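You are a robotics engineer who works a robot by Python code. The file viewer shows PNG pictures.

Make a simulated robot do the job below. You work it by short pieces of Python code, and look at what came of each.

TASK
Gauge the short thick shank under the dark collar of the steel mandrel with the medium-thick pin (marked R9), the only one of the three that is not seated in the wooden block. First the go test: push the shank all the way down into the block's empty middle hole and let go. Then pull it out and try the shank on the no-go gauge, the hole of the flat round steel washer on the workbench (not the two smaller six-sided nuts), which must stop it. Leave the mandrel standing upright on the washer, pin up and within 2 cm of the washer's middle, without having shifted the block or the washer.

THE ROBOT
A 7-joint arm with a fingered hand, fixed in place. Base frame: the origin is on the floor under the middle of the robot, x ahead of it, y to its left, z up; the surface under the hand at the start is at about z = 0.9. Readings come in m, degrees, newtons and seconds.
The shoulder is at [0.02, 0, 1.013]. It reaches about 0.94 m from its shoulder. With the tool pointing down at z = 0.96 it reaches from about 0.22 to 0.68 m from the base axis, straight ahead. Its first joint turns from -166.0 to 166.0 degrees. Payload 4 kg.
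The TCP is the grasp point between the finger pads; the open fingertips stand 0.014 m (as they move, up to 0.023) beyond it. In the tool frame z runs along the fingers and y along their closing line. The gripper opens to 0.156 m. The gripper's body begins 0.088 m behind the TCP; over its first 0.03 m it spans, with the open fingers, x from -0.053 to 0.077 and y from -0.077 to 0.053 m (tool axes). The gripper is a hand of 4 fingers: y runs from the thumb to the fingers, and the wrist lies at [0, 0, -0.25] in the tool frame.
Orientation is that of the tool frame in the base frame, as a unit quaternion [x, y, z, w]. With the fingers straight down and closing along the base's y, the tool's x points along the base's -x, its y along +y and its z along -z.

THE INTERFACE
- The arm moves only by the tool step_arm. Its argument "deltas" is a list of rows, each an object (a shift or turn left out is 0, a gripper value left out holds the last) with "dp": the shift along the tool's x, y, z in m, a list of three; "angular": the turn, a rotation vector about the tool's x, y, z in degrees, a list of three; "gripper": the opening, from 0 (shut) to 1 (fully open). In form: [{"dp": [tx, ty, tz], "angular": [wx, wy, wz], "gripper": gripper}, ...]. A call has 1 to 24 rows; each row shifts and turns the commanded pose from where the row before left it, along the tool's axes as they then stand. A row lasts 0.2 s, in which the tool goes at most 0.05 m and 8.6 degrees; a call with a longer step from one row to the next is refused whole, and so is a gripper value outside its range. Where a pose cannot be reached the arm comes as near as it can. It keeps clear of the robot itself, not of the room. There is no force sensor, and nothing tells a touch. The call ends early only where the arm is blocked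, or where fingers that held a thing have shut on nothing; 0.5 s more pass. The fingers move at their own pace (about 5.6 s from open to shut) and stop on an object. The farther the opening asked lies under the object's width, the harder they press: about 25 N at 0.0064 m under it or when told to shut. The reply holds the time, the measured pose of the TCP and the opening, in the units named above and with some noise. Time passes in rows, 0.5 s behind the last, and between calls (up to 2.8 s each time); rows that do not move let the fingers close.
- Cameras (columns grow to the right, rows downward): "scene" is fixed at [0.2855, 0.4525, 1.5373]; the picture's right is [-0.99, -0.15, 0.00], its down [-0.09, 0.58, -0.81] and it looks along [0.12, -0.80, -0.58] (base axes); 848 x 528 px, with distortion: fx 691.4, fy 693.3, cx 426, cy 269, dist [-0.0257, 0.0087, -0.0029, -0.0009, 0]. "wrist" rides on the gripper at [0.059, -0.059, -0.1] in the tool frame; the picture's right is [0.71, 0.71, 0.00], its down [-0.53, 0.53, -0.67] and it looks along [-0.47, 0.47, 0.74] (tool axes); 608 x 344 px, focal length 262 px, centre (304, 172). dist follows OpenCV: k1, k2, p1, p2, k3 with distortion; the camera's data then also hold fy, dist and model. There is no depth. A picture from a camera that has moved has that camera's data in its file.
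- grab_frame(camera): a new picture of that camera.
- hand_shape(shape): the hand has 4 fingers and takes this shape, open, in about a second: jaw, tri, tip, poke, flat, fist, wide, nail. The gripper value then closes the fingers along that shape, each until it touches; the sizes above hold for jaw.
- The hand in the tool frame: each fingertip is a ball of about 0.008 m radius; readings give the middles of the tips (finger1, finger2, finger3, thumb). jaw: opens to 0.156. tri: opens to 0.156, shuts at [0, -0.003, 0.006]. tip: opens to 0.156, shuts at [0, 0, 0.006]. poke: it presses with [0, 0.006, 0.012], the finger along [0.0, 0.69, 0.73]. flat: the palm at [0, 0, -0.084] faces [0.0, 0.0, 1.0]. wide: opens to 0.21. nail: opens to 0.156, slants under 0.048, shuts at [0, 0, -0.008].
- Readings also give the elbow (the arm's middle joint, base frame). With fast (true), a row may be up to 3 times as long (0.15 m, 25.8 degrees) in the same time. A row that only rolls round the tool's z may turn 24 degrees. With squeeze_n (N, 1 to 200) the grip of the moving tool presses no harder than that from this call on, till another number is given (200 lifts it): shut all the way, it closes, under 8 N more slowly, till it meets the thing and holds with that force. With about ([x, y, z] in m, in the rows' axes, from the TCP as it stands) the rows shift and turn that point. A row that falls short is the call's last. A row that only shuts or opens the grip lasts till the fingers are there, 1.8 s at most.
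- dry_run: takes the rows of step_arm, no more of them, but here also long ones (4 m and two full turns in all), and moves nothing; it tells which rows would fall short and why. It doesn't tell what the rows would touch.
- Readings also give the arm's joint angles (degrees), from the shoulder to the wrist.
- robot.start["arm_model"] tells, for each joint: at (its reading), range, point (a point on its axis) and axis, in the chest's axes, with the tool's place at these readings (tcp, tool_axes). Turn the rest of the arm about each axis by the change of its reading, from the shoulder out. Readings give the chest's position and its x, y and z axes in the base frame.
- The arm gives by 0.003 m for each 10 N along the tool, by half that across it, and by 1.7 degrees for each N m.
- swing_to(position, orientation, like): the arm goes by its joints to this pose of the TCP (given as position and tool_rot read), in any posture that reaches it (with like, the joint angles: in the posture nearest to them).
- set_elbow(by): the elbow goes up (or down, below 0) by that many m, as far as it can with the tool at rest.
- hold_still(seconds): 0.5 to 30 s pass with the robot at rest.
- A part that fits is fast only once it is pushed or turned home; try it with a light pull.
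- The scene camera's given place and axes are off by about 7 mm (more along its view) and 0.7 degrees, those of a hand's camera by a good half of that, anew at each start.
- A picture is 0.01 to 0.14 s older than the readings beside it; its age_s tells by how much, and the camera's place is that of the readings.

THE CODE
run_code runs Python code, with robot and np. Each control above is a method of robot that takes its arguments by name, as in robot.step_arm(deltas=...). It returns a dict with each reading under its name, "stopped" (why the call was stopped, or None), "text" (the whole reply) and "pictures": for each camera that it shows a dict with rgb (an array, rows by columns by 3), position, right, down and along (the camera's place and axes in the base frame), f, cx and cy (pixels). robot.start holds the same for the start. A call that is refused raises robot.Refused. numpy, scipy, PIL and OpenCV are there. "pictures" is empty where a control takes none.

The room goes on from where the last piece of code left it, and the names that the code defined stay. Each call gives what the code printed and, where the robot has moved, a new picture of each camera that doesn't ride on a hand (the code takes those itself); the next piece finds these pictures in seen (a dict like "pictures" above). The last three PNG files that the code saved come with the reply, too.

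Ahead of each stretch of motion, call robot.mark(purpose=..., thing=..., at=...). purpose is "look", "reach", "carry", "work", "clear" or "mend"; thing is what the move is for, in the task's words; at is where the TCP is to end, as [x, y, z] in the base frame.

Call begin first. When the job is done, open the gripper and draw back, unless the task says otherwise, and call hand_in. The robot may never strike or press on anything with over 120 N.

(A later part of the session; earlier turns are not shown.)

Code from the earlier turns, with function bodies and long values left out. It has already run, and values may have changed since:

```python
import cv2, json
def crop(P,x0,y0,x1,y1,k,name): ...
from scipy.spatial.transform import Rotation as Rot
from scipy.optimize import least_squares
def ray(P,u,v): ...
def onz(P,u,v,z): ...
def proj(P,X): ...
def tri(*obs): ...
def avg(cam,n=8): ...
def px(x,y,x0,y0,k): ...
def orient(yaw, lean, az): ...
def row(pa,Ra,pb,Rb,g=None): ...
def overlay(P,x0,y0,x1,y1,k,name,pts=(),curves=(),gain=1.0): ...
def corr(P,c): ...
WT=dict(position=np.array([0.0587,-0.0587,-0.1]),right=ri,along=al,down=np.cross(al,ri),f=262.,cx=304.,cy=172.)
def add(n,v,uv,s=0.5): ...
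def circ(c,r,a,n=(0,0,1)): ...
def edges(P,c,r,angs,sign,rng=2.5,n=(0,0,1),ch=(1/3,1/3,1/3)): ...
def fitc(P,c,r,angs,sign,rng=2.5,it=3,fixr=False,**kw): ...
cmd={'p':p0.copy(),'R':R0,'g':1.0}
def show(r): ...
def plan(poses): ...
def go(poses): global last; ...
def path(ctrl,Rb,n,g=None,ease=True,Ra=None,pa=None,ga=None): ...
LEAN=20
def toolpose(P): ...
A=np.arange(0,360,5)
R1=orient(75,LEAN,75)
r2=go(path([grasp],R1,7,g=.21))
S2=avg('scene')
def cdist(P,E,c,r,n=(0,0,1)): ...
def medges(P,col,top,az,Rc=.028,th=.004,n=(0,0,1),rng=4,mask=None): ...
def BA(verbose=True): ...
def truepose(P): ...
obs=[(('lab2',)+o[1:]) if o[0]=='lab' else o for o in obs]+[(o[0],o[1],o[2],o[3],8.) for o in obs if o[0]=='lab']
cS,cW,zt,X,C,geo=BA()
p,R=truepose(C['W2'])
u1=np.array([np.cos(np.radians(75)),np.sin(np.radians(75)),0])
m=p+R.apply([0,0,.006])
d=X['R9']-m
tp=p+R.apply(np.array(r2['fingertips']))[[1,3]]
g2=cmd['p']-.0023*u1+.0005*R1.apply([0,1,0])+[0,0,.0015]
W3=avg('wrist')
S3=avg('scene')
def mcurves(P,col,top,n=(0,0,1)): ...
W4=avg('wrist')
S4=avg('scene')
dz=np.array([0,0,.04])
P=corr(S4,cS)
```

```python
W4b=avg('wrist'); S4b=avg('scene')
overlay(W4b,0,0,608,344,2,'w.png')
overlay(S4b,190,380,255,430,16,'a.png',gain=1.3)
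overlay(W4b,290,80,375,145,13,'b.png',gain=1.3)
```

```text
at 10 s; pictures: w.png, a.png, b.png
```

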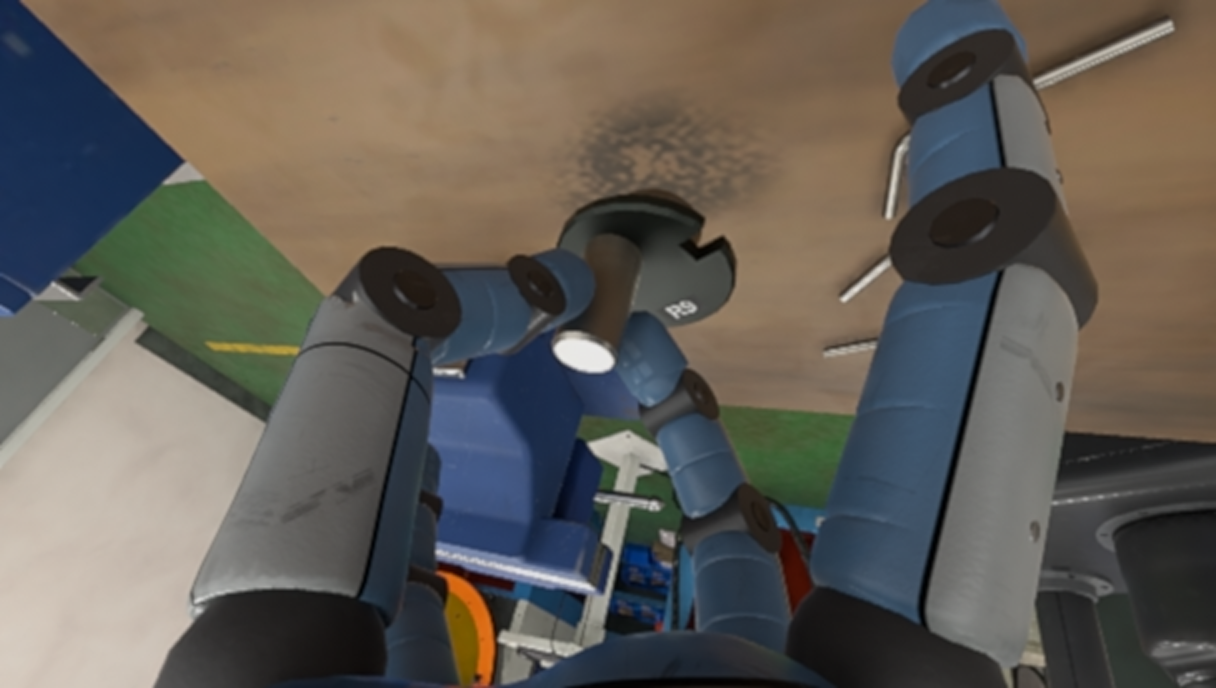

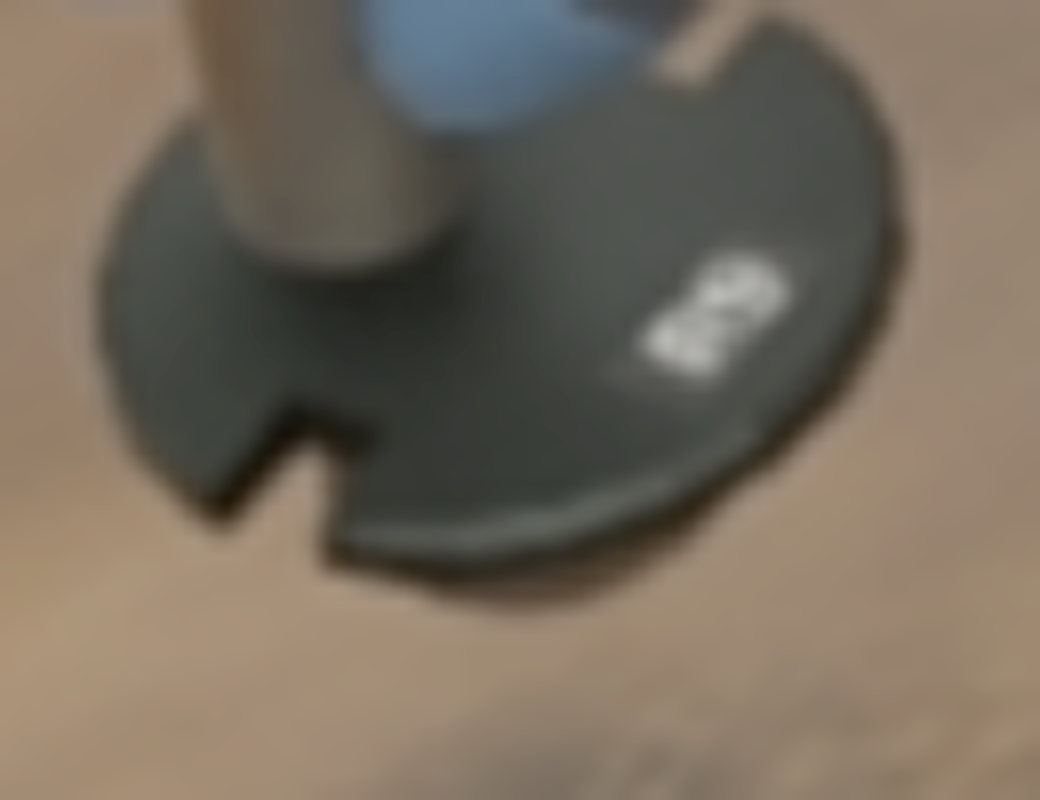

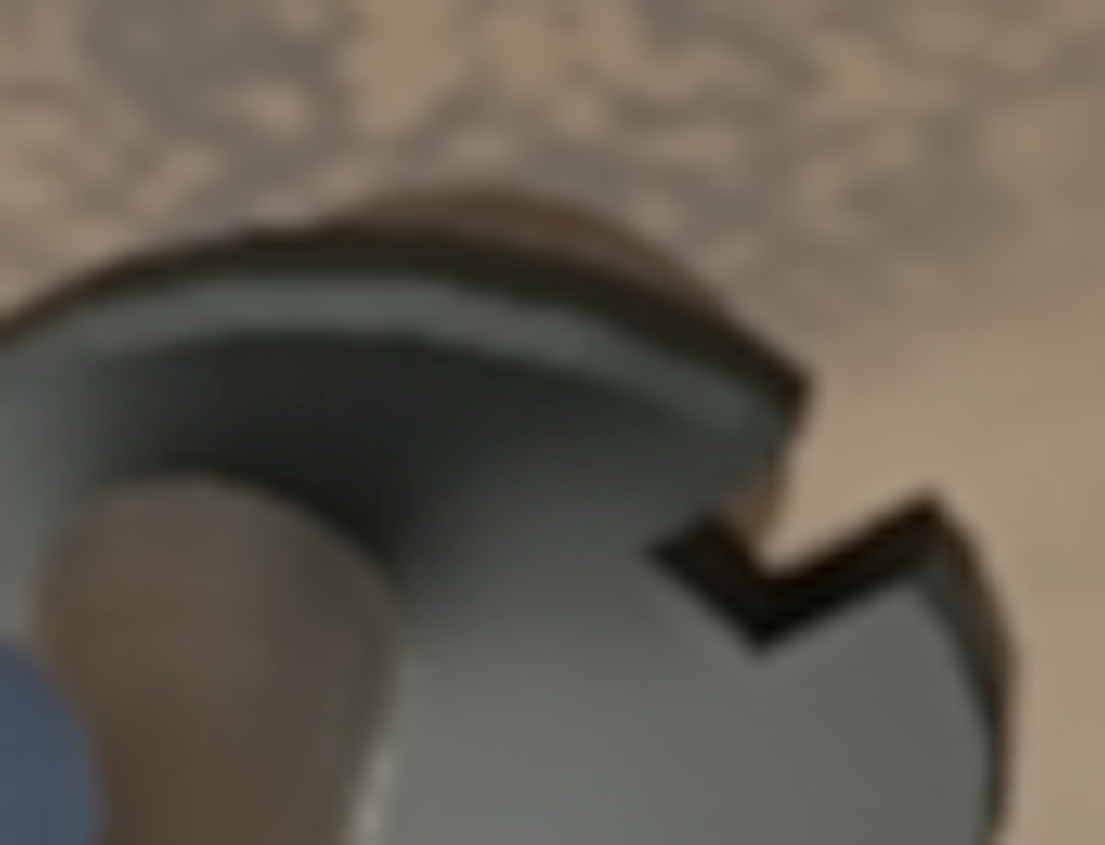

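```python
def wcam(W,p,R):
    T=corr(WT,cW); Q=dict(W); Q['position']=p+R.apply(T['position'])
    for k in('right','down','along'): Q[k]=R.apply(T[k])
    return Q
AZ0=np.degrees(np.arctan2(*(X['R9']-X['col'])[1::-1])); Rm0=Rot.from_euler('z',AZ0,degrees=True)
Ltop=Rm0.inv().apply(X['R9']-X['col']); Llab=Rm0.inv().apply(X['lab2']-X['col']); print(AZ0,Ltop,Llab)
def notblue(P):
    f=P['fl']; b=((f[...,2]-f[...,0])>18).astype(np.uint8); b=cv2.dilate(b,np.ones((5,5),np.uint8))
    return lambda q: b[np.clip(q[:,1].round().astype(int),0,b.shape[0]-1),np.clip(q[:,0].round().astype(int),0,b.shape[1]-1)]==0
def labc(P,q,r):
    g=P['fl'].min(2); y,x=np.mgrid[:g.shape[0],:g.shape[1]]
    for _ in range(3):
        m=np.hypot(x-q[0],y-q[1])<r; v=g[m]; w=np.clip(v-(np.percentile(v,30)+.3*(v.max()-np.percentile(v,30))),0,None); q=np.array([x[m]@w,y[m]@w])/w.sum()
    return q
def fitm(Ps,col,Rm,tiltsd=3.,free=False,rngs=(5,3,2)):
    # Ps[0] = wrist; other cameras get a free shift if free
    x=np.zeros(9)
    def pose(x,i): return col+x[:3]+(x[6:9] if i else 0),Rot.from_rotvec(x[3:6])*Rm
    for rng in rngs:
        Es=[]
        for i,P in enumerate(Ps):
            c,R=pose(x,i); e=R.apply([1,0,0])
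            Es.append((medges(P,c,c+R.apply(Ltop),np.degrees(np.arctan2(e[1],e[0])),.0278,.0035,R.apply([0,0,1]),rng if i==0 else min(rng,2.5),notblue(P)),labc(P,proj(P,c+R.apply(Llab))[0],9 if 'dist' not in P else 5)))
        def f(x):
            r=[x[3:5]/np.radians(tiltsd),x[6:9]/(.002 if free else 1e-5)]
            for i,(P,((Ef,En,Et,Ep),lb)) in enumerate(zip(Ps,Es)):
                c,R=pose(x,i); n=R.apply([0,0,1])
                for E,cc,rr in((Ef,c,.0278),(Et,c,.0278),(En,c-n*.0035,.0278),(Ep,c+R.apply(Ltop),.0079)):
                    if len(E): r.append(cdist(P,E,cc,rr,n)/.4)
                r.append((proj(P,c+R.apply(Llab))[0]-lb)/.5)
            return np.concatenate(r)
        s=least_squares(f,x,x_scale=.001,loss='soft_l1'); x=s.x
    c,R=pose(x,0); sd=np.sqrt(np.diag(np.linalg.inv(s.jac.T@s.jac))); e=R.apply([1,0,0])
    print('col',c*1000,'n(deg)',np.degrees(R.apply([0,0,1])[:2]),'az',np.degrees(np.arctan2(e[1],e[0])).round(1),'foot',1000*(c+R.apply([0,0,-.0231])),'shift',x[6:9]*1000,'sd',sd[:3]*1000,np.degrees(sd[3:6]),'rms',np.sqrt(np.mean(s.fun**2)).round(2),len(s.fun))
    return c,R
Ra=Rot.from_rotvec(np.radians([.17,.05,-.1]))*R1
p3=g2+[.001,.0011,-.0009]
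c3,Rm3=fitm([wcam(W3,p3,Ra),corr(S3,cS)],X['col'],Rm0,free=True)
c3,Rm3=fitm([wcam(W3,p3,Ra),corr(S3,cS)],X['col'],Rm0,tiltsd=.01,free=True)
P4=wcam(W4b,p3+dz,Ra); Q4=corr(S4b,cS)
c4,Rm4=fitm([P4,Q4],X['col']+dz,Rm0,free=True)
def axdist(P,uv,c,n):
    o,d=ray(P,*uv); k=np.cross(d,n); k/=np.linalg.norm(k); return abs((o-c)@k)
n4=Rm4.apply([0,0,1])
print('shank r',[axdist(P4,px(*q,290,80,13),c4,n4) for q in[(783,480),(772,535)]],axdist(Q4,px(328,500,190,380,16),c4,n4))
def extra(P,c,n): return [proj(P,circ(c-n*.0211,.015,A,n))]
overlay(P4,220,80,380,230,7,'b.png',curves=mcurves(P4,c4,c4+Rm4.apply(Ltop),n4)[:3]+extra(P4,c4,n4),gain=1.5)
overlay(Q4,160,340,260,440,10,'a.png',curves=mcurves(Q4,c4,c4+Rm4.apply(Ltop),n4)[:3]+extra(Q4,c4,n4),gain=1.5)
```

```text
-14.687450955905756 [0.012  0.     0.0375] [-0.0183 -0.0002  0.0018]
col [602.4331 -56.5004 924.9851] n(deg) [-1.0798  0.1494] az -13.7 foot [602.8685 -56.5606 901.8893] shift [-0.0889 -0.8534 -0.8556] sd [0.0738 0.1554 0.1287] [0.2897 0.1116 0.6907] rms 0.73 195
col [602.3338 -56.6962 925.4054] n(deg) [-0.0064  0.0005] az -15.8 foot [602.3363 -56.6964 902.3054] shift [-0.1526 -0.4813 -1.2989] sd [0.0853 0.1829 0.206 ] [0.01   0.0129 0.6527] rms 1.09 195
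col [602.752  -56.7943 964.8001] n(deg) [-1.9015  0.7132] az -13.7 foot [603.5187 -57.0819 941.7146] shift [ 0.2495 -0.9656 -0.6114] sd [0.0859 0.1656 0.1474] [0.2663 0.11   0.7437] rms 0.93 190
shank r [np.float64(0.01516235560360635), np.float64(0.015108542100506977)] 0.014647892622955393
at 10 s; pictures: b.png, a.png
```

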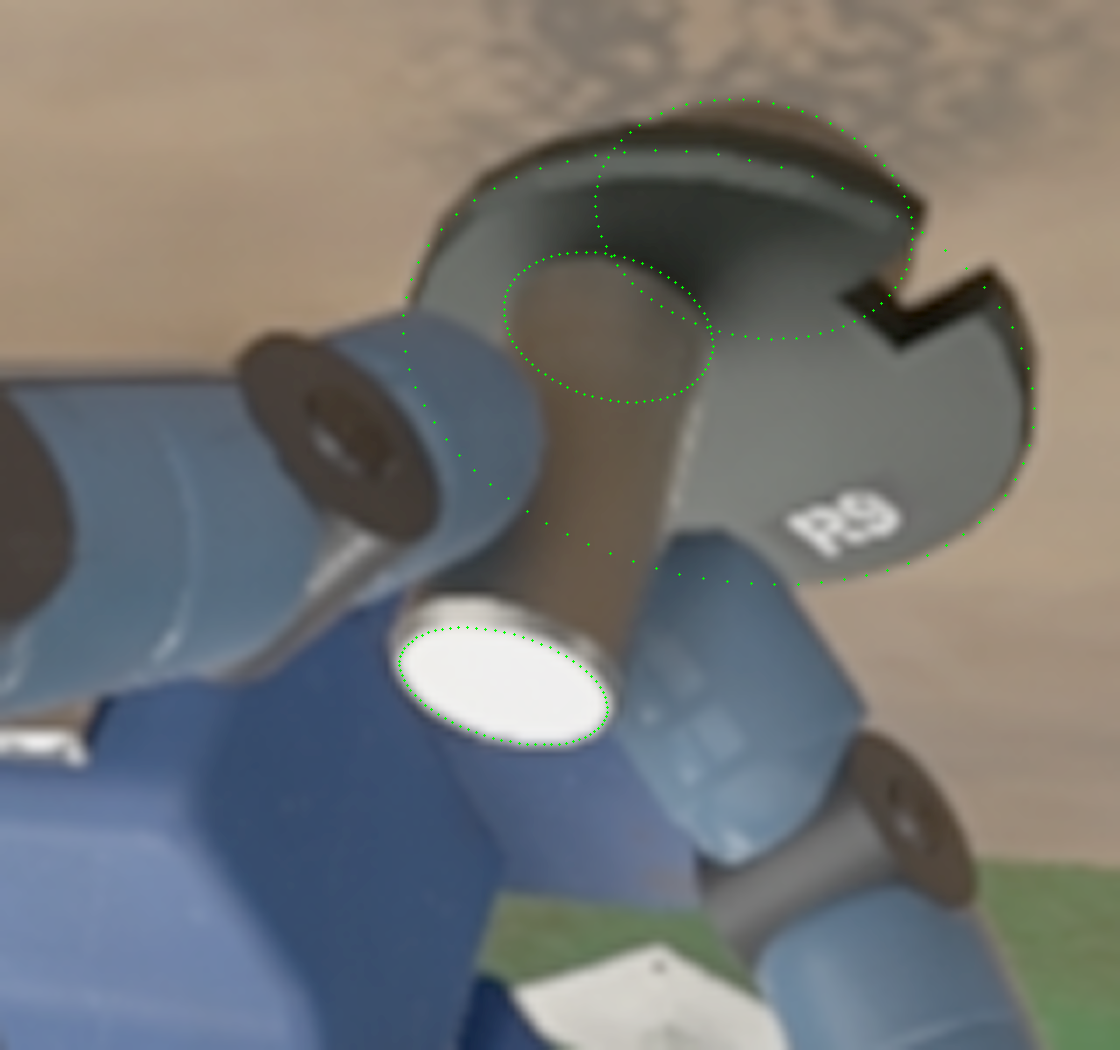

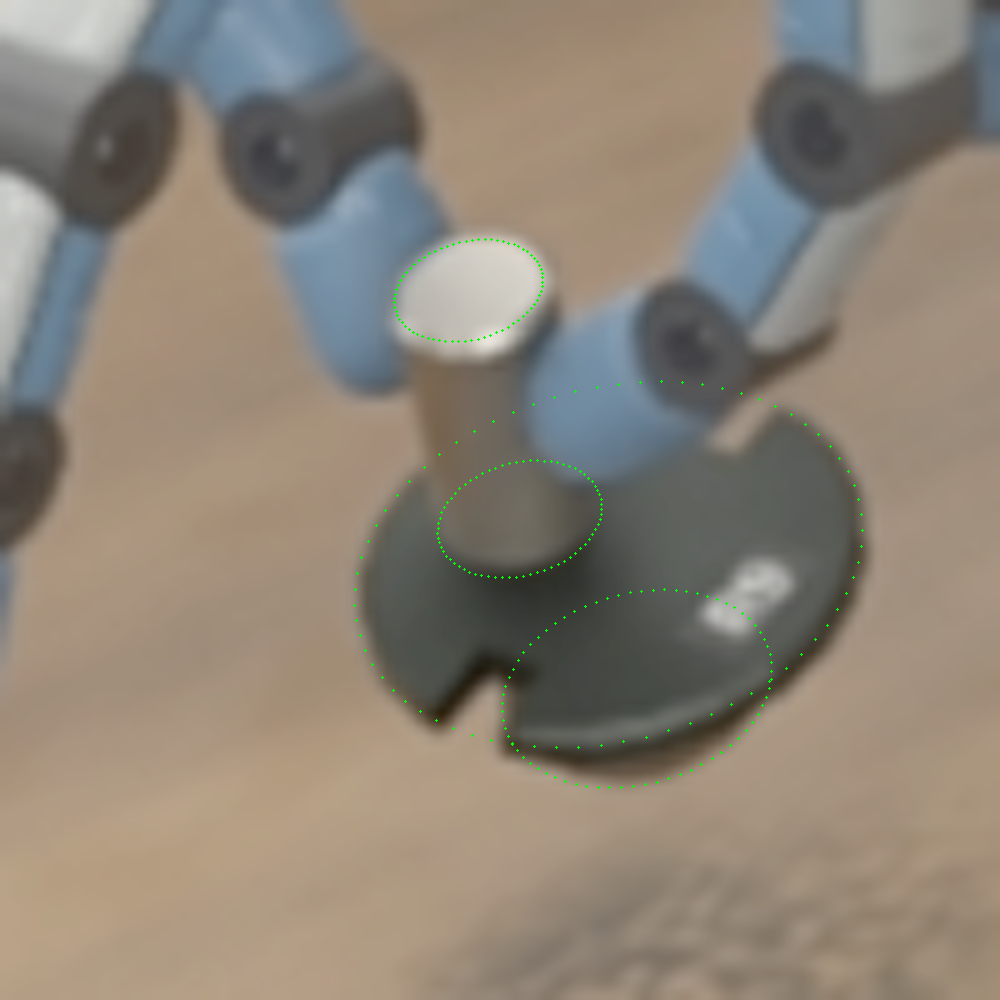

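```python
# mandrel in the tool frame (tilt averaged with the on-table reference)
Rm4c=Rot.from_rotvec(np.radians([0.05,0.5,0]))*Rm4
Lc=Ra.inv().apply(c4-(p3+dz)); LR=Ra.inv()*Rm4c; Lf=Lc+LR.apply([0,0,-.0231])
def upright(R):
    n=(R*LR).apply([0,0,1]); return Rot.from_rotvec(np.cross(n,[0,0,1]))*R
R2=upright(orient(-15,LEAN,-15))
H=np.array([geo[3],geo[4],.928])
hov=H+[0,0,.026]-R2.apply(Lf); print(Lf,hov)
ps=path([[.60,-.075,1.07],[.40,-.24,1.09],hov+[0,0,.07],hov],R2,18)
d=robot.dry_run(deltas=plan(ps))['text']; print(d)
for q,Q,_ in ps[9:]: print(q+Q.apply(Lf),q+Q.apply([.09,0,.004]))
if d.startswith('every'):
    robot.mark(purpose='carry',thing='the R9 mandrel',at=hov.tolist())
    r5=go(ps); W5=avg('wrist'); S5=avg('scene'); print(toolpose(W5)[0])
    overlay(W5,0,0,608,344,2,'w.png',curves=[proj(corr(W5,cW),circ(H,.017,A))])
```

```text
[0.0154 0.0106 0.0509] [ 0.3356 -0.2798  1.0068]
every row is in reach
fingertips at the last pose, as now bent (base frame): [[0.256, -0.256, 0.971], [0.34, -0.266, 1.002], [0.418, -0.302, 1.034], [0.334, -0.292, 1.001]]
[ 0.4151 -0.209   1.0172] [ 0.3404 -0.2537  1.0348]
[ 0.393  -0.2265  1.0143] [ 0.314  -0.263   1.0318]
[ 0.375  -0.2407  1.0091] [ 0.2926 -0.2689  1.0266]
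[ 0.3613 -0.2516  1.0018] [ 0.2766 -0.2715  1.0192]
[ 0.3518 -0.2593  0.9928] [ 0.2656 -0.2713  1.0103]
[ 0.3459 -0.2642  0.9829] [ 0.259  -0.2689  1.0004]
[ 0.3429 -0.2671  0.9726] [ 0.2559 -0.2653  0.9901]
[ 0.3419 -0.2685  0.9627] [ 0.2551 -0.2612  0.9803]
[ 0.342 -0.269  0.954] [ 0.2558 -0.2574  0.9716]
{'time': 13.7, 'stopped': None, 'position': [0.3379, -0.2796, 1.006], 'tool_rot': [0.129, 0.975, -0.01, 0.178], 'width': 0.0144, 'fingertips': [[0.0901, 0.0, 0.0046], [-0.0001, 0.0126, 0.0055], [-0.0905, -0.0006, 0.0054], [-0.0006, -0.0134, 0.0049]], 'joint angles': [-47.1, -45.7, -68.3, 118.7, 136.9, -63.6, 97.5]}
err mm [ 2.2815  0.1992 -0.7721] deg [-0.1172 -0.0404  0.1923]
[ 0.3379 -0.28    1.0059]
at 14 s; pictures: scene, w.png
```

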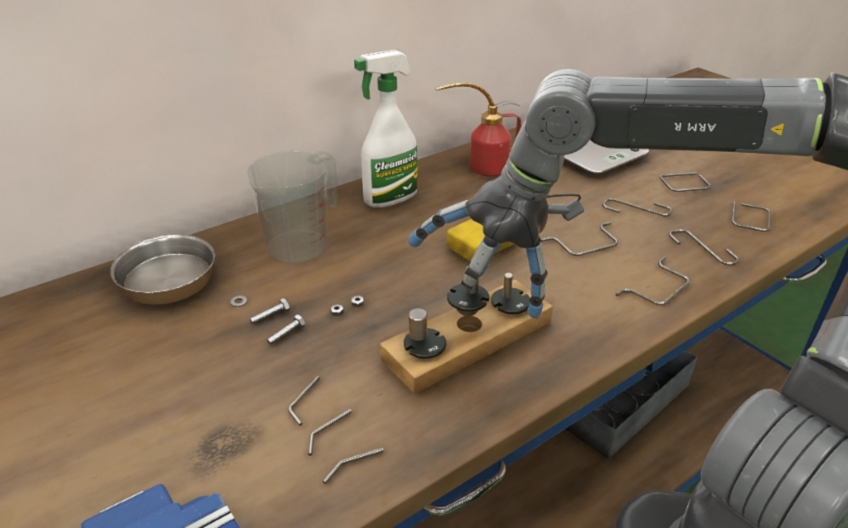

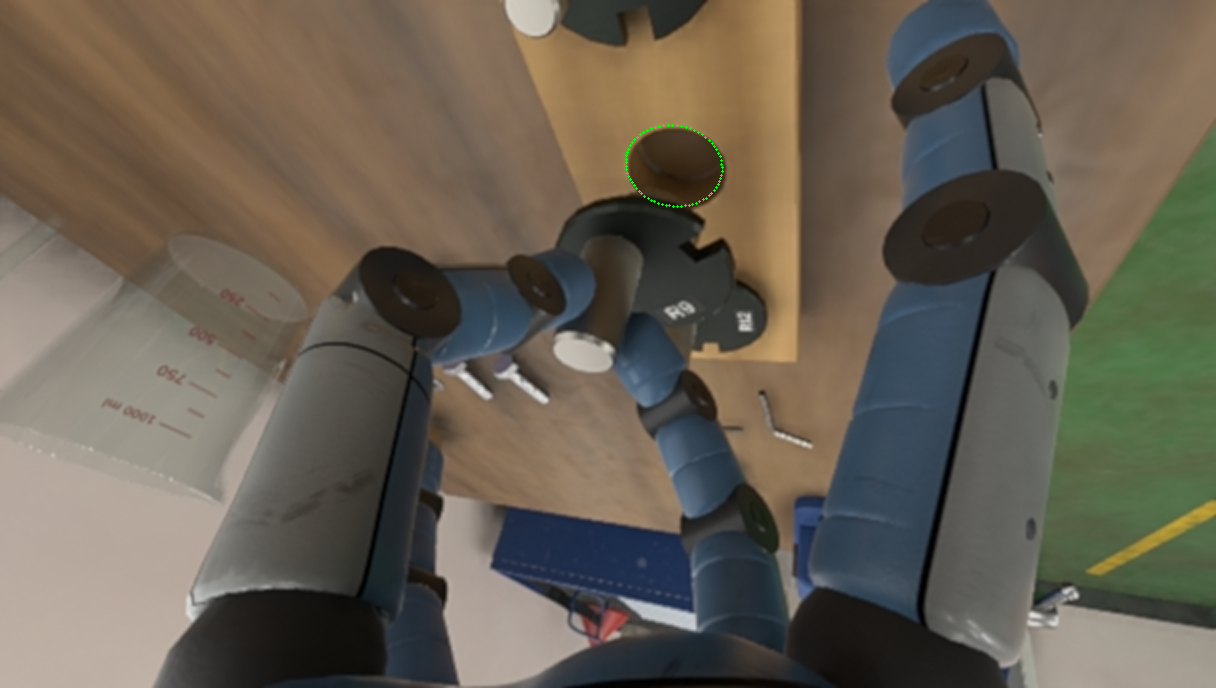

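```python
p5=(np.array(r5['position'])+toolpose(W5)[0])/2; R5=Rot.concatenate([Rot.from_quat(r5['tool_rot']),toolpose(W5)[1]]).mean()
P5=wcam(W5,p5,R5); Q5=corr(S5,cS)
Ah=A[proj(P5,circ(H,.017,A))[:,1]<95]
h5=fitc(P5,H,.017,Ah,1,rng=3); print('hole wrist',h5[0]*1000,h5[1],h5[3],'scene',H*1000)
c5,Rm5=fitm([P5],p5+R5.apply(Lc),R5*LR)
c5,Rm5=fitm([P5,Q5],p5+R5.apply(Lc),R5*LR,free=True); n5=Rm5.apply([0,0,1])
print('pred foot',1000*(p5+R5.apply(Lf)))
overlay(P5,250,50,390,200,7,'b.png',curves=mcurves(P5,c5,c5+Rm5.apply(Ltop),n5)[:3]+extra(P5,c5,n5)+[proj(P5,circ(h5[0],h5[1],A)),proj(P5,circ(h5[0]-[0,0,.016],h5[1],A))],gain=1.5)
overlay(Q5,435,270,505,340,14,'a.png',curves=mcurves(Q5,c5,c5+Rm5.apply(Ltop),n5)[:1]+extra(Q5,c5,n5)+[proj(Q5,circ(H,.017,A))],gain=1.5)
```

```text
hole wrist [ 342.6547 -267.1593  928.    ] 0.017388447326460166 6.621162714658992e-05 scene [ 341.9944 -269.0309  928.    ]
col [ 345.1279 -269.0145  975.9014] n(deg) [-0.127   0.3928] az -104.1 foot [ 345.1791 -269.1729  952.802 ] shift [-0.  0. -0.] sd [0.213  0.0948 0.179 ] [0.1621 0.3587 1.0076] rms 0.81 95
col [ 345.0819 -269.013   975.9345] n(deg) [-0.0596  0.3514] az -104.3 foot [ 345.1059 -269.1546  952.835 ] shift [ 0.3695  0.13   -0.6531] sd [0.1805 0.0878 0.1602] [0.1385 0.2578 0.8083] rms 0.97 194
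pred foot [ 344.1777 -269.1695  953.1672]
at 14 s; pictures: b.png, a.png
```

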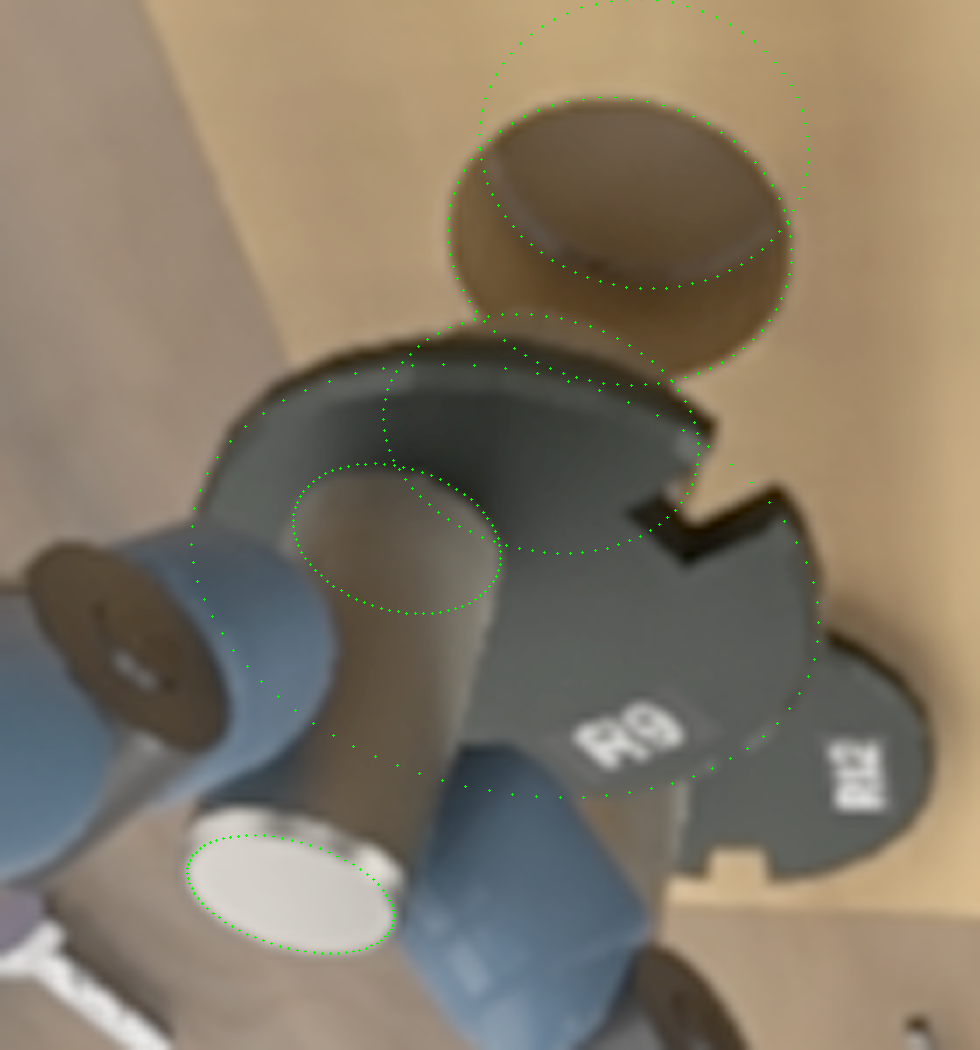

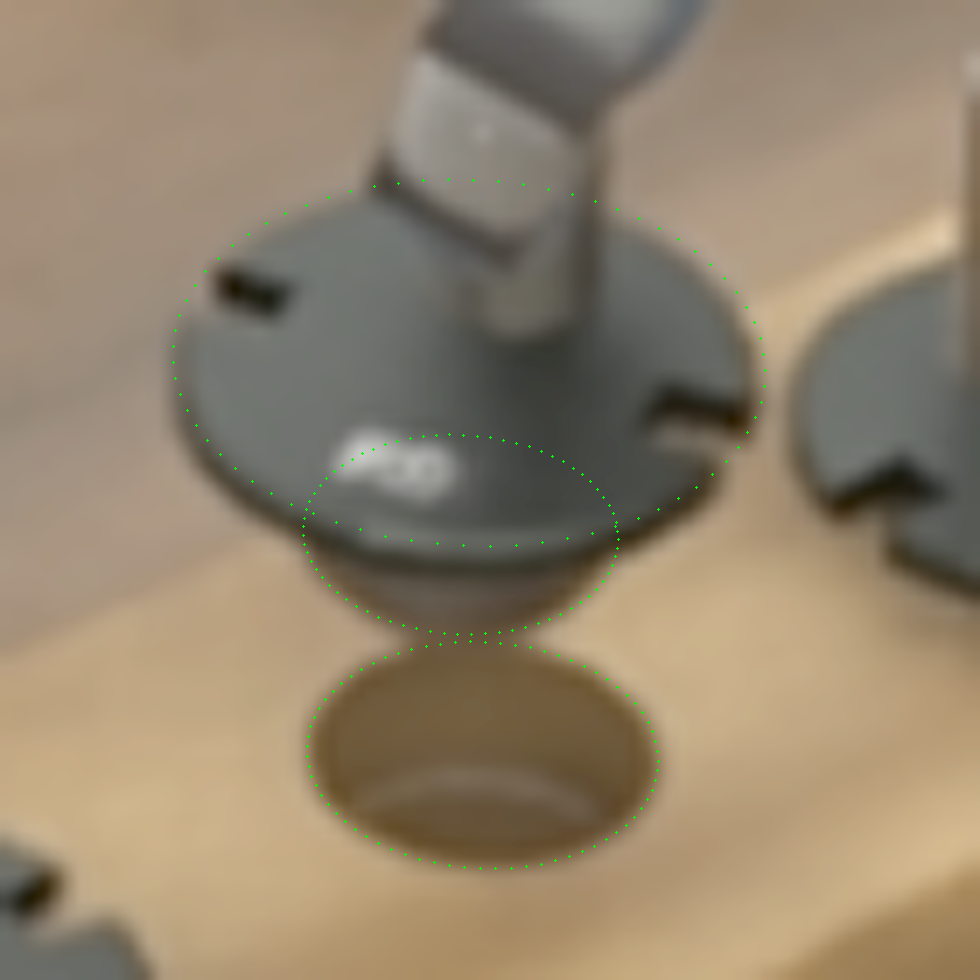

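```python
t=cmd['p']+[-.0034,.0014,-.019]
robot.mark(purpose='carry',thing='the R9 mandrel',at=t.tolist())
r6=go(path([t+[0,0,.009],t],R2,4)); W6=avg('wrist'); S6=avg('scene')
def meas(r,W):
    a,b=toolpose(W); return (np.array(r['position'])+a)/2, Rot.concatenate([Rot.from_quat(r['tool_rot']),b]).mean()
p6,R6=meas(r6,W6); P6=wcam(W6,p6,R6); Q6=corr(S6,cS)
c6,Rm6=fitm([P6,Q6],p6+R6.apply(Lc),R6*LR,free=True); n6=Rm6.apply([0,0,1])
Hw=np.array([.3415,-.2677,.9297])
overlay(P6,280,70,380,150,11,'b.png',curves=extra(P6,c6,n6)+[proj(P6,circ(Hw,.0172,A))],gain=1.5)
overlay(Q6,435,280,505,345,14,'a.png',curves=[proj(Q6,circ(H,.017,A))],gain=1.5)
h6=fitc(P6,Hw,.0172,np.arange(135,255,4),1,rng=3,fixr=True); print('hole wrist',h6[0]*1000,h6[3],len(h6[2]))
```

```text
{'time': 14.9, 'stopped': None, 'position': [0.332, -0.2787, 0.9871], 'tool_rot': [0.129, 0.976, -0.011, 0.176], 'width': 0.0145, 'fingertips': [[0.0901, 0.0, 0.0046], [-0.0001, 0.0126, 0.0055], [-0.0905, -0.0006, 0.0054], [-0.0006, -0.0134, 0.0049]], 'joint angles': [-46.4, -46.9, -69.4, 121.5, 134.9, -61.6, 98.2]}
err mm [-0.2185 -0.3008 -0.6721] deg [-0.1979  0.2185  0.1847]
col [ 339.7912 -267.2596  957.0865] n(deg) [-0.3144  0.1132] az -104.6 foot [ 339.918  -267.3052  933.9869] shift [ 0.2305 -0.8415 -0.6324] sd [0.1764 0.0914 0.1804] [0.1697 0.3187 0.7777] rms 0.88 190
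hole wrist [ 341.4604 -266.7979  929.7   ] 7.240737320828895e-05 30
at 15 s; pictures: scene, b.png, a.png
```

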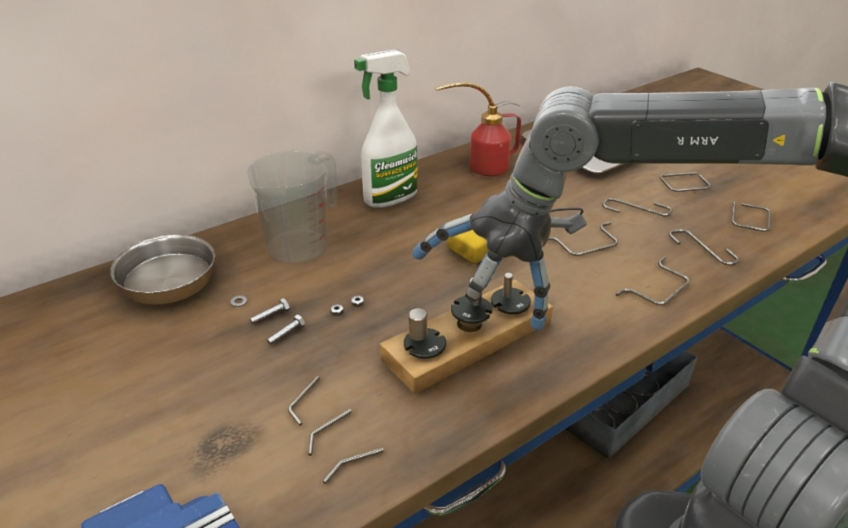

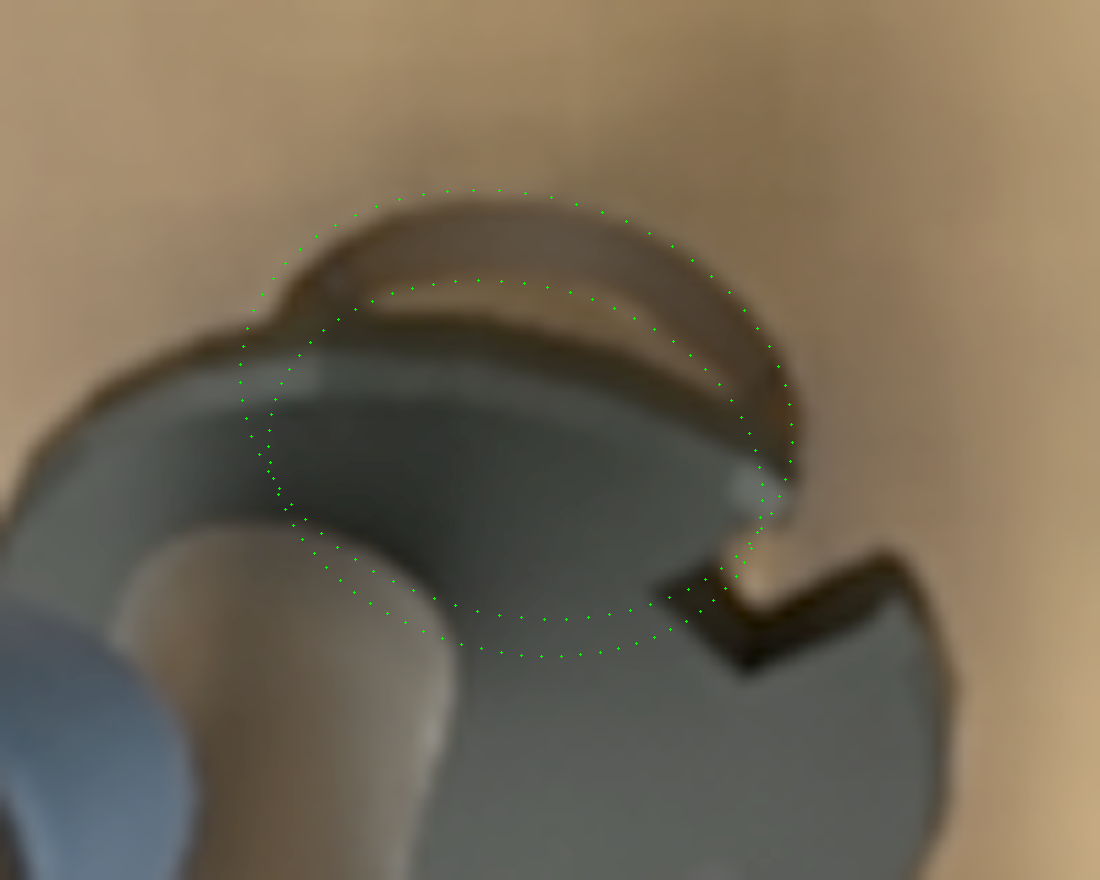

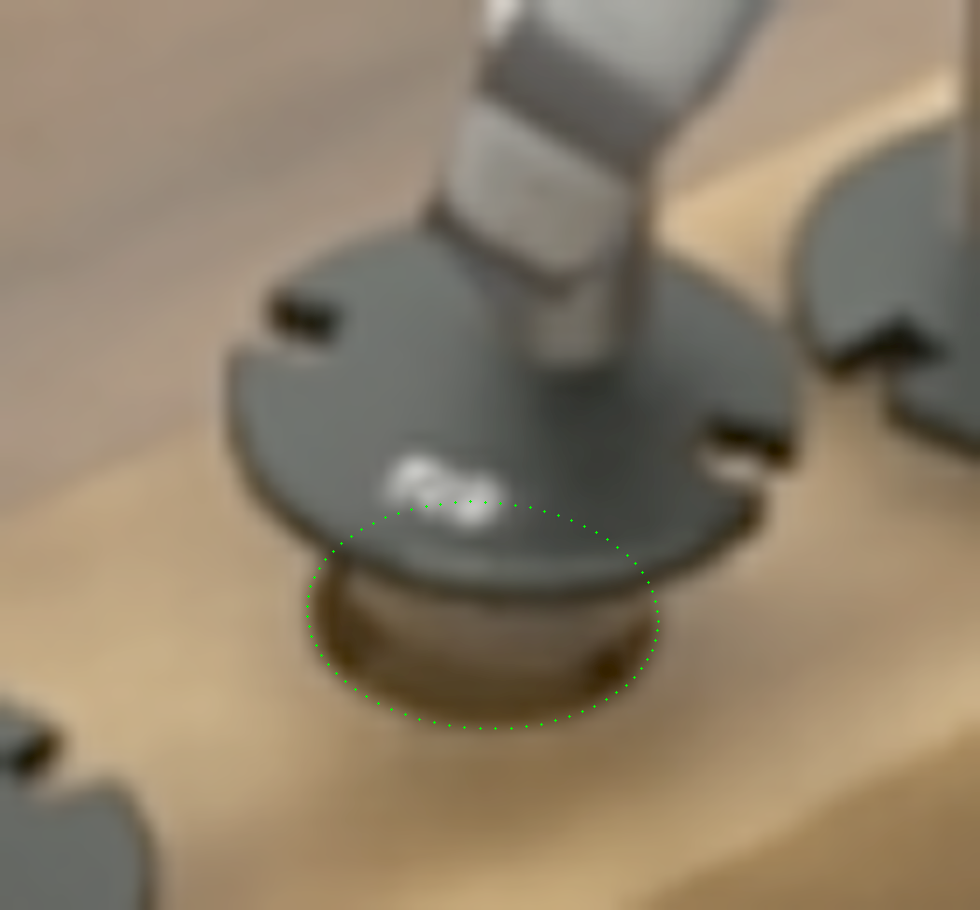

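```python
b=cmd['p']+[.0013,.0004,0]; t=b-[0,0,.0235]
robot.mark(purpose='work',thing="the mandrel's shank into the block's middle hole",at=t.tolist())
r7=go([(b-[0,0,d],R2,None) for d in(.002,.006,.011,.016,.020,.0225,.0235)]); W7=avg('wrist'); S7=avg('scene')
p7,R7=meas(r7,W7); P7=wcam(W7,p7,R7); Q7=corr(S7,cS)
c7,Rm7=fitm([P7,Q7],p7+R7.apply(Lc),R7*LR,free=True); n7=Rm7.apply([0,0,1]); print('pred',1000*(p7+R7.apply(Lc)))
overlay(P7,0,0,608,344,2,'b.png',gain=1.2)
overlay(Q7,370,260,570,400,6,'a.png',curves=[proj(Q7,circ([H[0]+k*.0523,H[1]+k*.0523,.9346],.0278,A)) for k in(-1,0,1)],gain=1.3)
```

```text
{'time': 16.6, 'stopped': None, 'position': [0.333, -0.277, 0.966], 'tool_rot': [0.128, 0.975, -0.011, 0.178], 'width': 0.0145, 'fingertips': [[0.0901, 0.0, 0.0046], [-0.0001, 0.0126, 0.0055], [-0.0905, -0.0006, 0.0054], [-0.0006, -0.0134, 0.0049]], 'joint angles': [-47.1, -46.6, -72.1, 123.6, 133.5, -58.3, 98.9]}
err mm [-0.5185  0.9992  1.7279] deg [-0.2494 -0.0243  0.2838]
col [ 341.1524 -267.0535  936.0734] n(deg) [-0.3437 -0.0558] az -103.6 foot [ 341.291  -267.031   912.9738] shift [ 0.7941 -2.218  -2.4137] sd [0.1613 0.0861 0.1461] [0.1125 0.2446 0.7957] rms 0.65 204
pred [ 339.9111 -267.286   935.9993]
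at 17 s; pictures: scene, b.png, a.png
```

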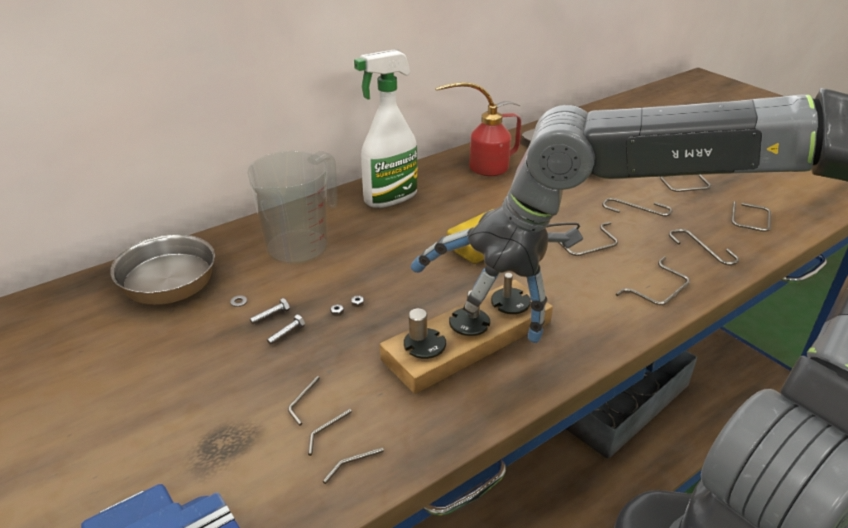

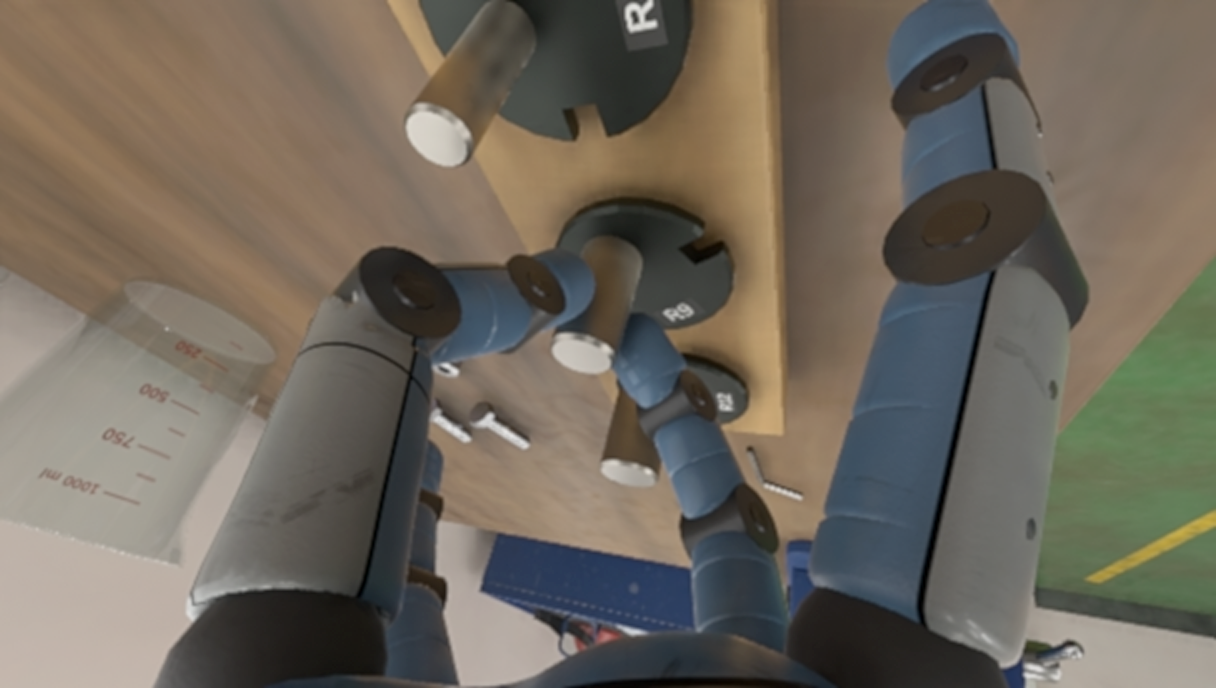

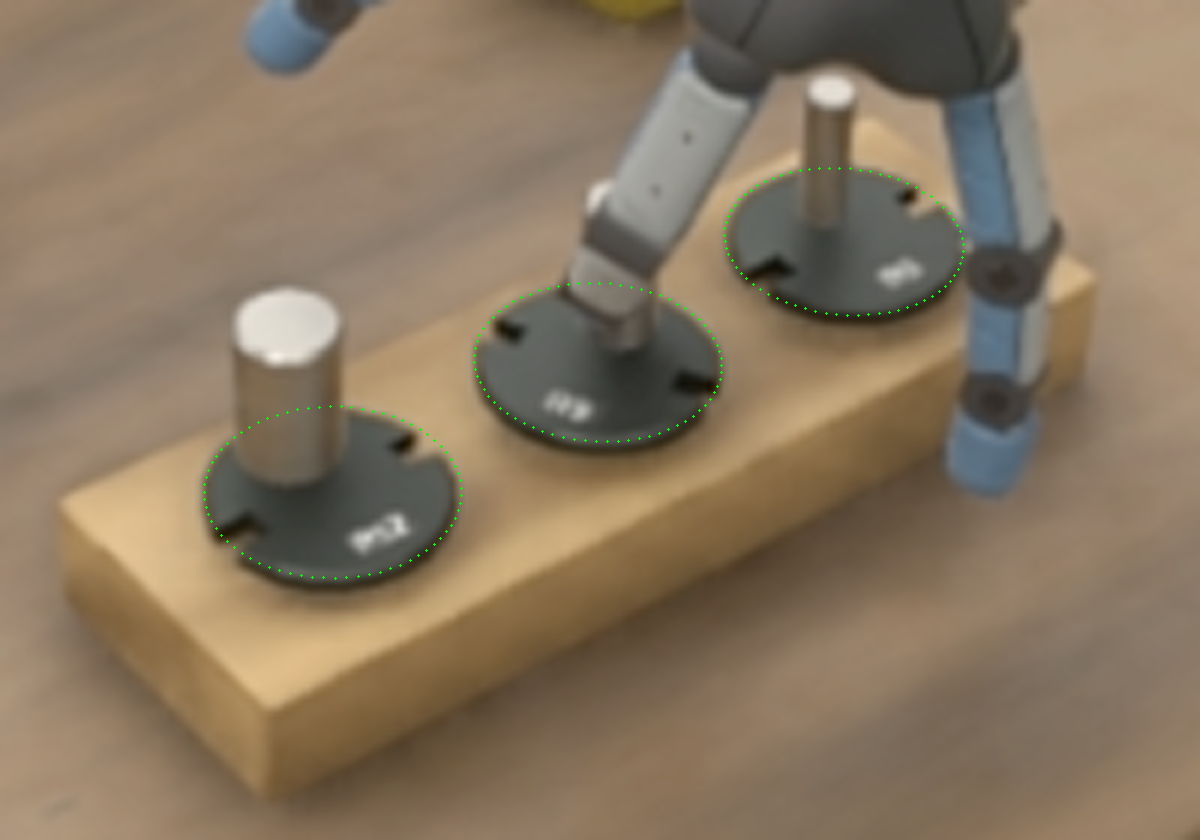

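```python
t=cmd['p']+[0,0,.003]
robot.mark(purpose='clear',thing='the R9 mandrel',at=t.tolist())
r8=go([(cmd['p'],R2,.14),(t,R2,.18),(t,R2,.26)]+[(t,R2,None)]*6); W8=avg('wrist'); S8=avg('scene')
p8,R8=meas(r8,W8); P8=wcam(W8,p8,R8); Q8=corr(S8,cS)
c8,Rm8=fitm([P8,Q8],c7,Rm7,free=True)
overlay(P8,0,0,608,344,2,'b.png',gain=1.2)
WA=X['washer'].copy()
for lean in(20,22):
 for az in(-50,-45,-24,0,5,10,15):
  for h in (0,.03):
    R=orient(az,lean,az); q=WA+R.apply([0,-.012,-.005])+[0,0,.051+h]
    print(lean,az,h,robot.dry_run(deltas=plan([(t+[0,0,.08],R2,None),(q,R,None)]))['text'][:75].replace('\n',' '),q+R.apply([.09,0,.005]),q+R.apply([.113,0,-.01]))
```

```text
{'time': 19.6, 'stopped': None, 'position': [0.3332, -0.2766, 0.9668], 'tool_rot': [0.129, 0.976, -0.01, 0.177], 'width': 0.0398, 'fingertips': [[0.1141, -0.0005, -0.0113], [0.0006, 0.0271, 0.0059], [-0.1137, -0.0006, -0.011], [0.0, -0.0278, 0.0071]], 'joint angles': [-47.1, -46.6, -72.0, 123.5, 133.7, -58.4, 98.9]}
err mm [-0.3185  1.3992 -0.4721] deg [-0.1011  0.0917  0.2061]
col [ 341.6066 -266.5861  936.0981] n(deg) [-0.4055  0.0177] az -103.2 foot [ 341.7701 -266.5933  912.9986] shift [ 0.6761 -3.7762 -3.3168] sd [0.1043 0.0714 0.0763] [0.1018 0.1925 0.7105] rms 0.93 216
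20 -50 0 every row is in reach fingertips at the last pose, as now bent (base frame) [ 0.6225 -0.2424  0.9228] [ 0.6053 -0.2219  0.929 ]
20 -50 0.03 every row is in reach fingertips at the last pose, as now bent (base frame) [ 0.6225 -0.2424  0.9528] [ 0.6053 -0.2219  0.959 ]
20 -45 0 every row is in reach fingertips at the last pose, as now bent (base frame) [ 0.6177 -0.2482  0.9228] [ 0.5988 -0.2292  0.929 ]
20 -45 0.03 every row is in reach fingertips at the last pose, as now bent (base frame) [ 0.6177 -0.2482  0.9528] [ 0.5988 -0.2292  0.959 ]
20 -24 0 every row is in reach fingertips at the last pose, as now bent (base frame) [ 0.6039 -0.276   0.9228] [ 0.5795 -0.2652  0.929 ]
20 -24 0.03 every row is in reach fingertips at the last pose, as now bent (base frame) [ 0.6039 -0.276   0.9528] [ 0.5795 -0.2652  0.959 ]
20 0 0 every row is in reach fingertips at the last pose, as now bent (base frame) [ 0.6015 -0.3115  0.9228] [ 0.5747 -0.3115  0.929 ]
20 0 0.03 every row is in reach fingertips at the last pose, as now bent (base frame) [ 0.6015 -0.3115  0.9528] [ 0.5747 -0.3115  0.959 ]
20 5 0 every row is in reach fingertips at the last pose, as now bent (base frame) [ 0.6028 -0.3188  0.9228] [ 0.5762 -0.3211  0.929 ]
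20 5 0.03 every row is in reach fingertips at the last pose, as now bent (base frame) [ 0.6028 -0.3188  0.9528] [ 0.5762 -0.3211  0.959 ]
20 10 0 every row is in reach fingertips at the last pose, as now bent (base frame) [ 0.6048 -0.326   0.9228] [ 0.5785 -0.3306  0.929 ]
20 10 0.03 would fall short: row 2 (row 2: the arm is stretched; short by 0.006 m and  [ 0.6048 -0.326   0.9528] [ 0.5785 -0.3306  0.959 ]
20 15 0 would fall short: row 2 (row 2: the arm is stretched; short by 0.003 m and  [ 0.6074 -0.333   0.9228] [ 0.5816 -0.3399  0.929 ]
20 15 0.03 would fall short: row 2 (row 2: the arm is stretched; short by 0.012 m and  [ 0.6074 -0.333   0.9528] [ 0.5816 -0.3399  0.959 ]
22 -50 0 every row is in reach fingertips at the last pose, as now bent (base frame) [ 0.6232 -0.2433  0.9198] [ 0.6059 -0.2226  0.9251]
22 -50 0.03 every row is in reach fingertips at the last pose, as now bent (base frame) [ 0.6232 -0.2433  0.9498] [ 0.6059 -0.2226  0.9551]
22 -45 0 every row is in reach fingertips at the last pose, as now bent (base frame) [ 0.6185 -0.249   0.9198] [ 0.5995 -0.2299  0.9251]
22 -45 0.03 every row is in reach fingertips at the last pose, as now bent (base frame) [ 0.6185 -0.249   0.9498] [ 0.5995 -0.2299  0.9551]
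22 -24 0 every row is in reach fingertips at the last pose, as now bent (base frame) [ 0.6049 -0.2765  0.9198] [ 0.5803 -0.2655  0.9251]
22 -24 0.03 every row is in reach fingertips at the last pose, as now bent (base frame) [ 0.6049 -0.2765  0.9498] [ 0.5803 -0.2655  0.9551]
22 0 0 every row is in reach fingertips at the last pose, as now bent (base frame) [ 0.6026 -0.3115  0.9198] [ 0.5756 -0.3115  0.9251]
22 0 0.03 every row is in reach fingertips at the last pose, as now bent (base frame) [ 0.6026 -0.3115  0.9498] [ 0.5756 -0.3115  0.9551]
22 5 0 every row is in reach fingertips at the last pose, as now bent (base frame) [ 0.604  -0.3187  0.9198] [ 0.5771 -0.3211  0.9251]
22 5 0.03 every row is in reach fingertips at the last pose, as now bent (base frame) [ 0.604  -0.3187  0.9498] [ 0.5771 -0.3211  0.9551]
22 10 0 every row is in reach fingertips at the last pose, as now bent (base frame) [ 0.6059 -0.3258  0.9198] [ 0.5794 -0.3305  0.9251]
22 10 0.03 every row is in reach fingertips at the last pose, as now bent (base frame) [ 0.6059 -0.3258  0.9498] [ 0.5794 -0.3305  0.9551]
22 15 0 every row is in reach fingertips at the last pose, as now bent (base frame) [ 0.6085 -0.3327  0.9198] [ 0.5825 -0.3396  0.9251]
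22 15 0.03 would fall short: row 2 (row 2: the arm is stretched; short by 0.005 m and  [ 0.6085 -0.3327  0.9498] [ 0.5825 -0.3396  0.9551]
at 20 s; pictures: scene, b.png
```

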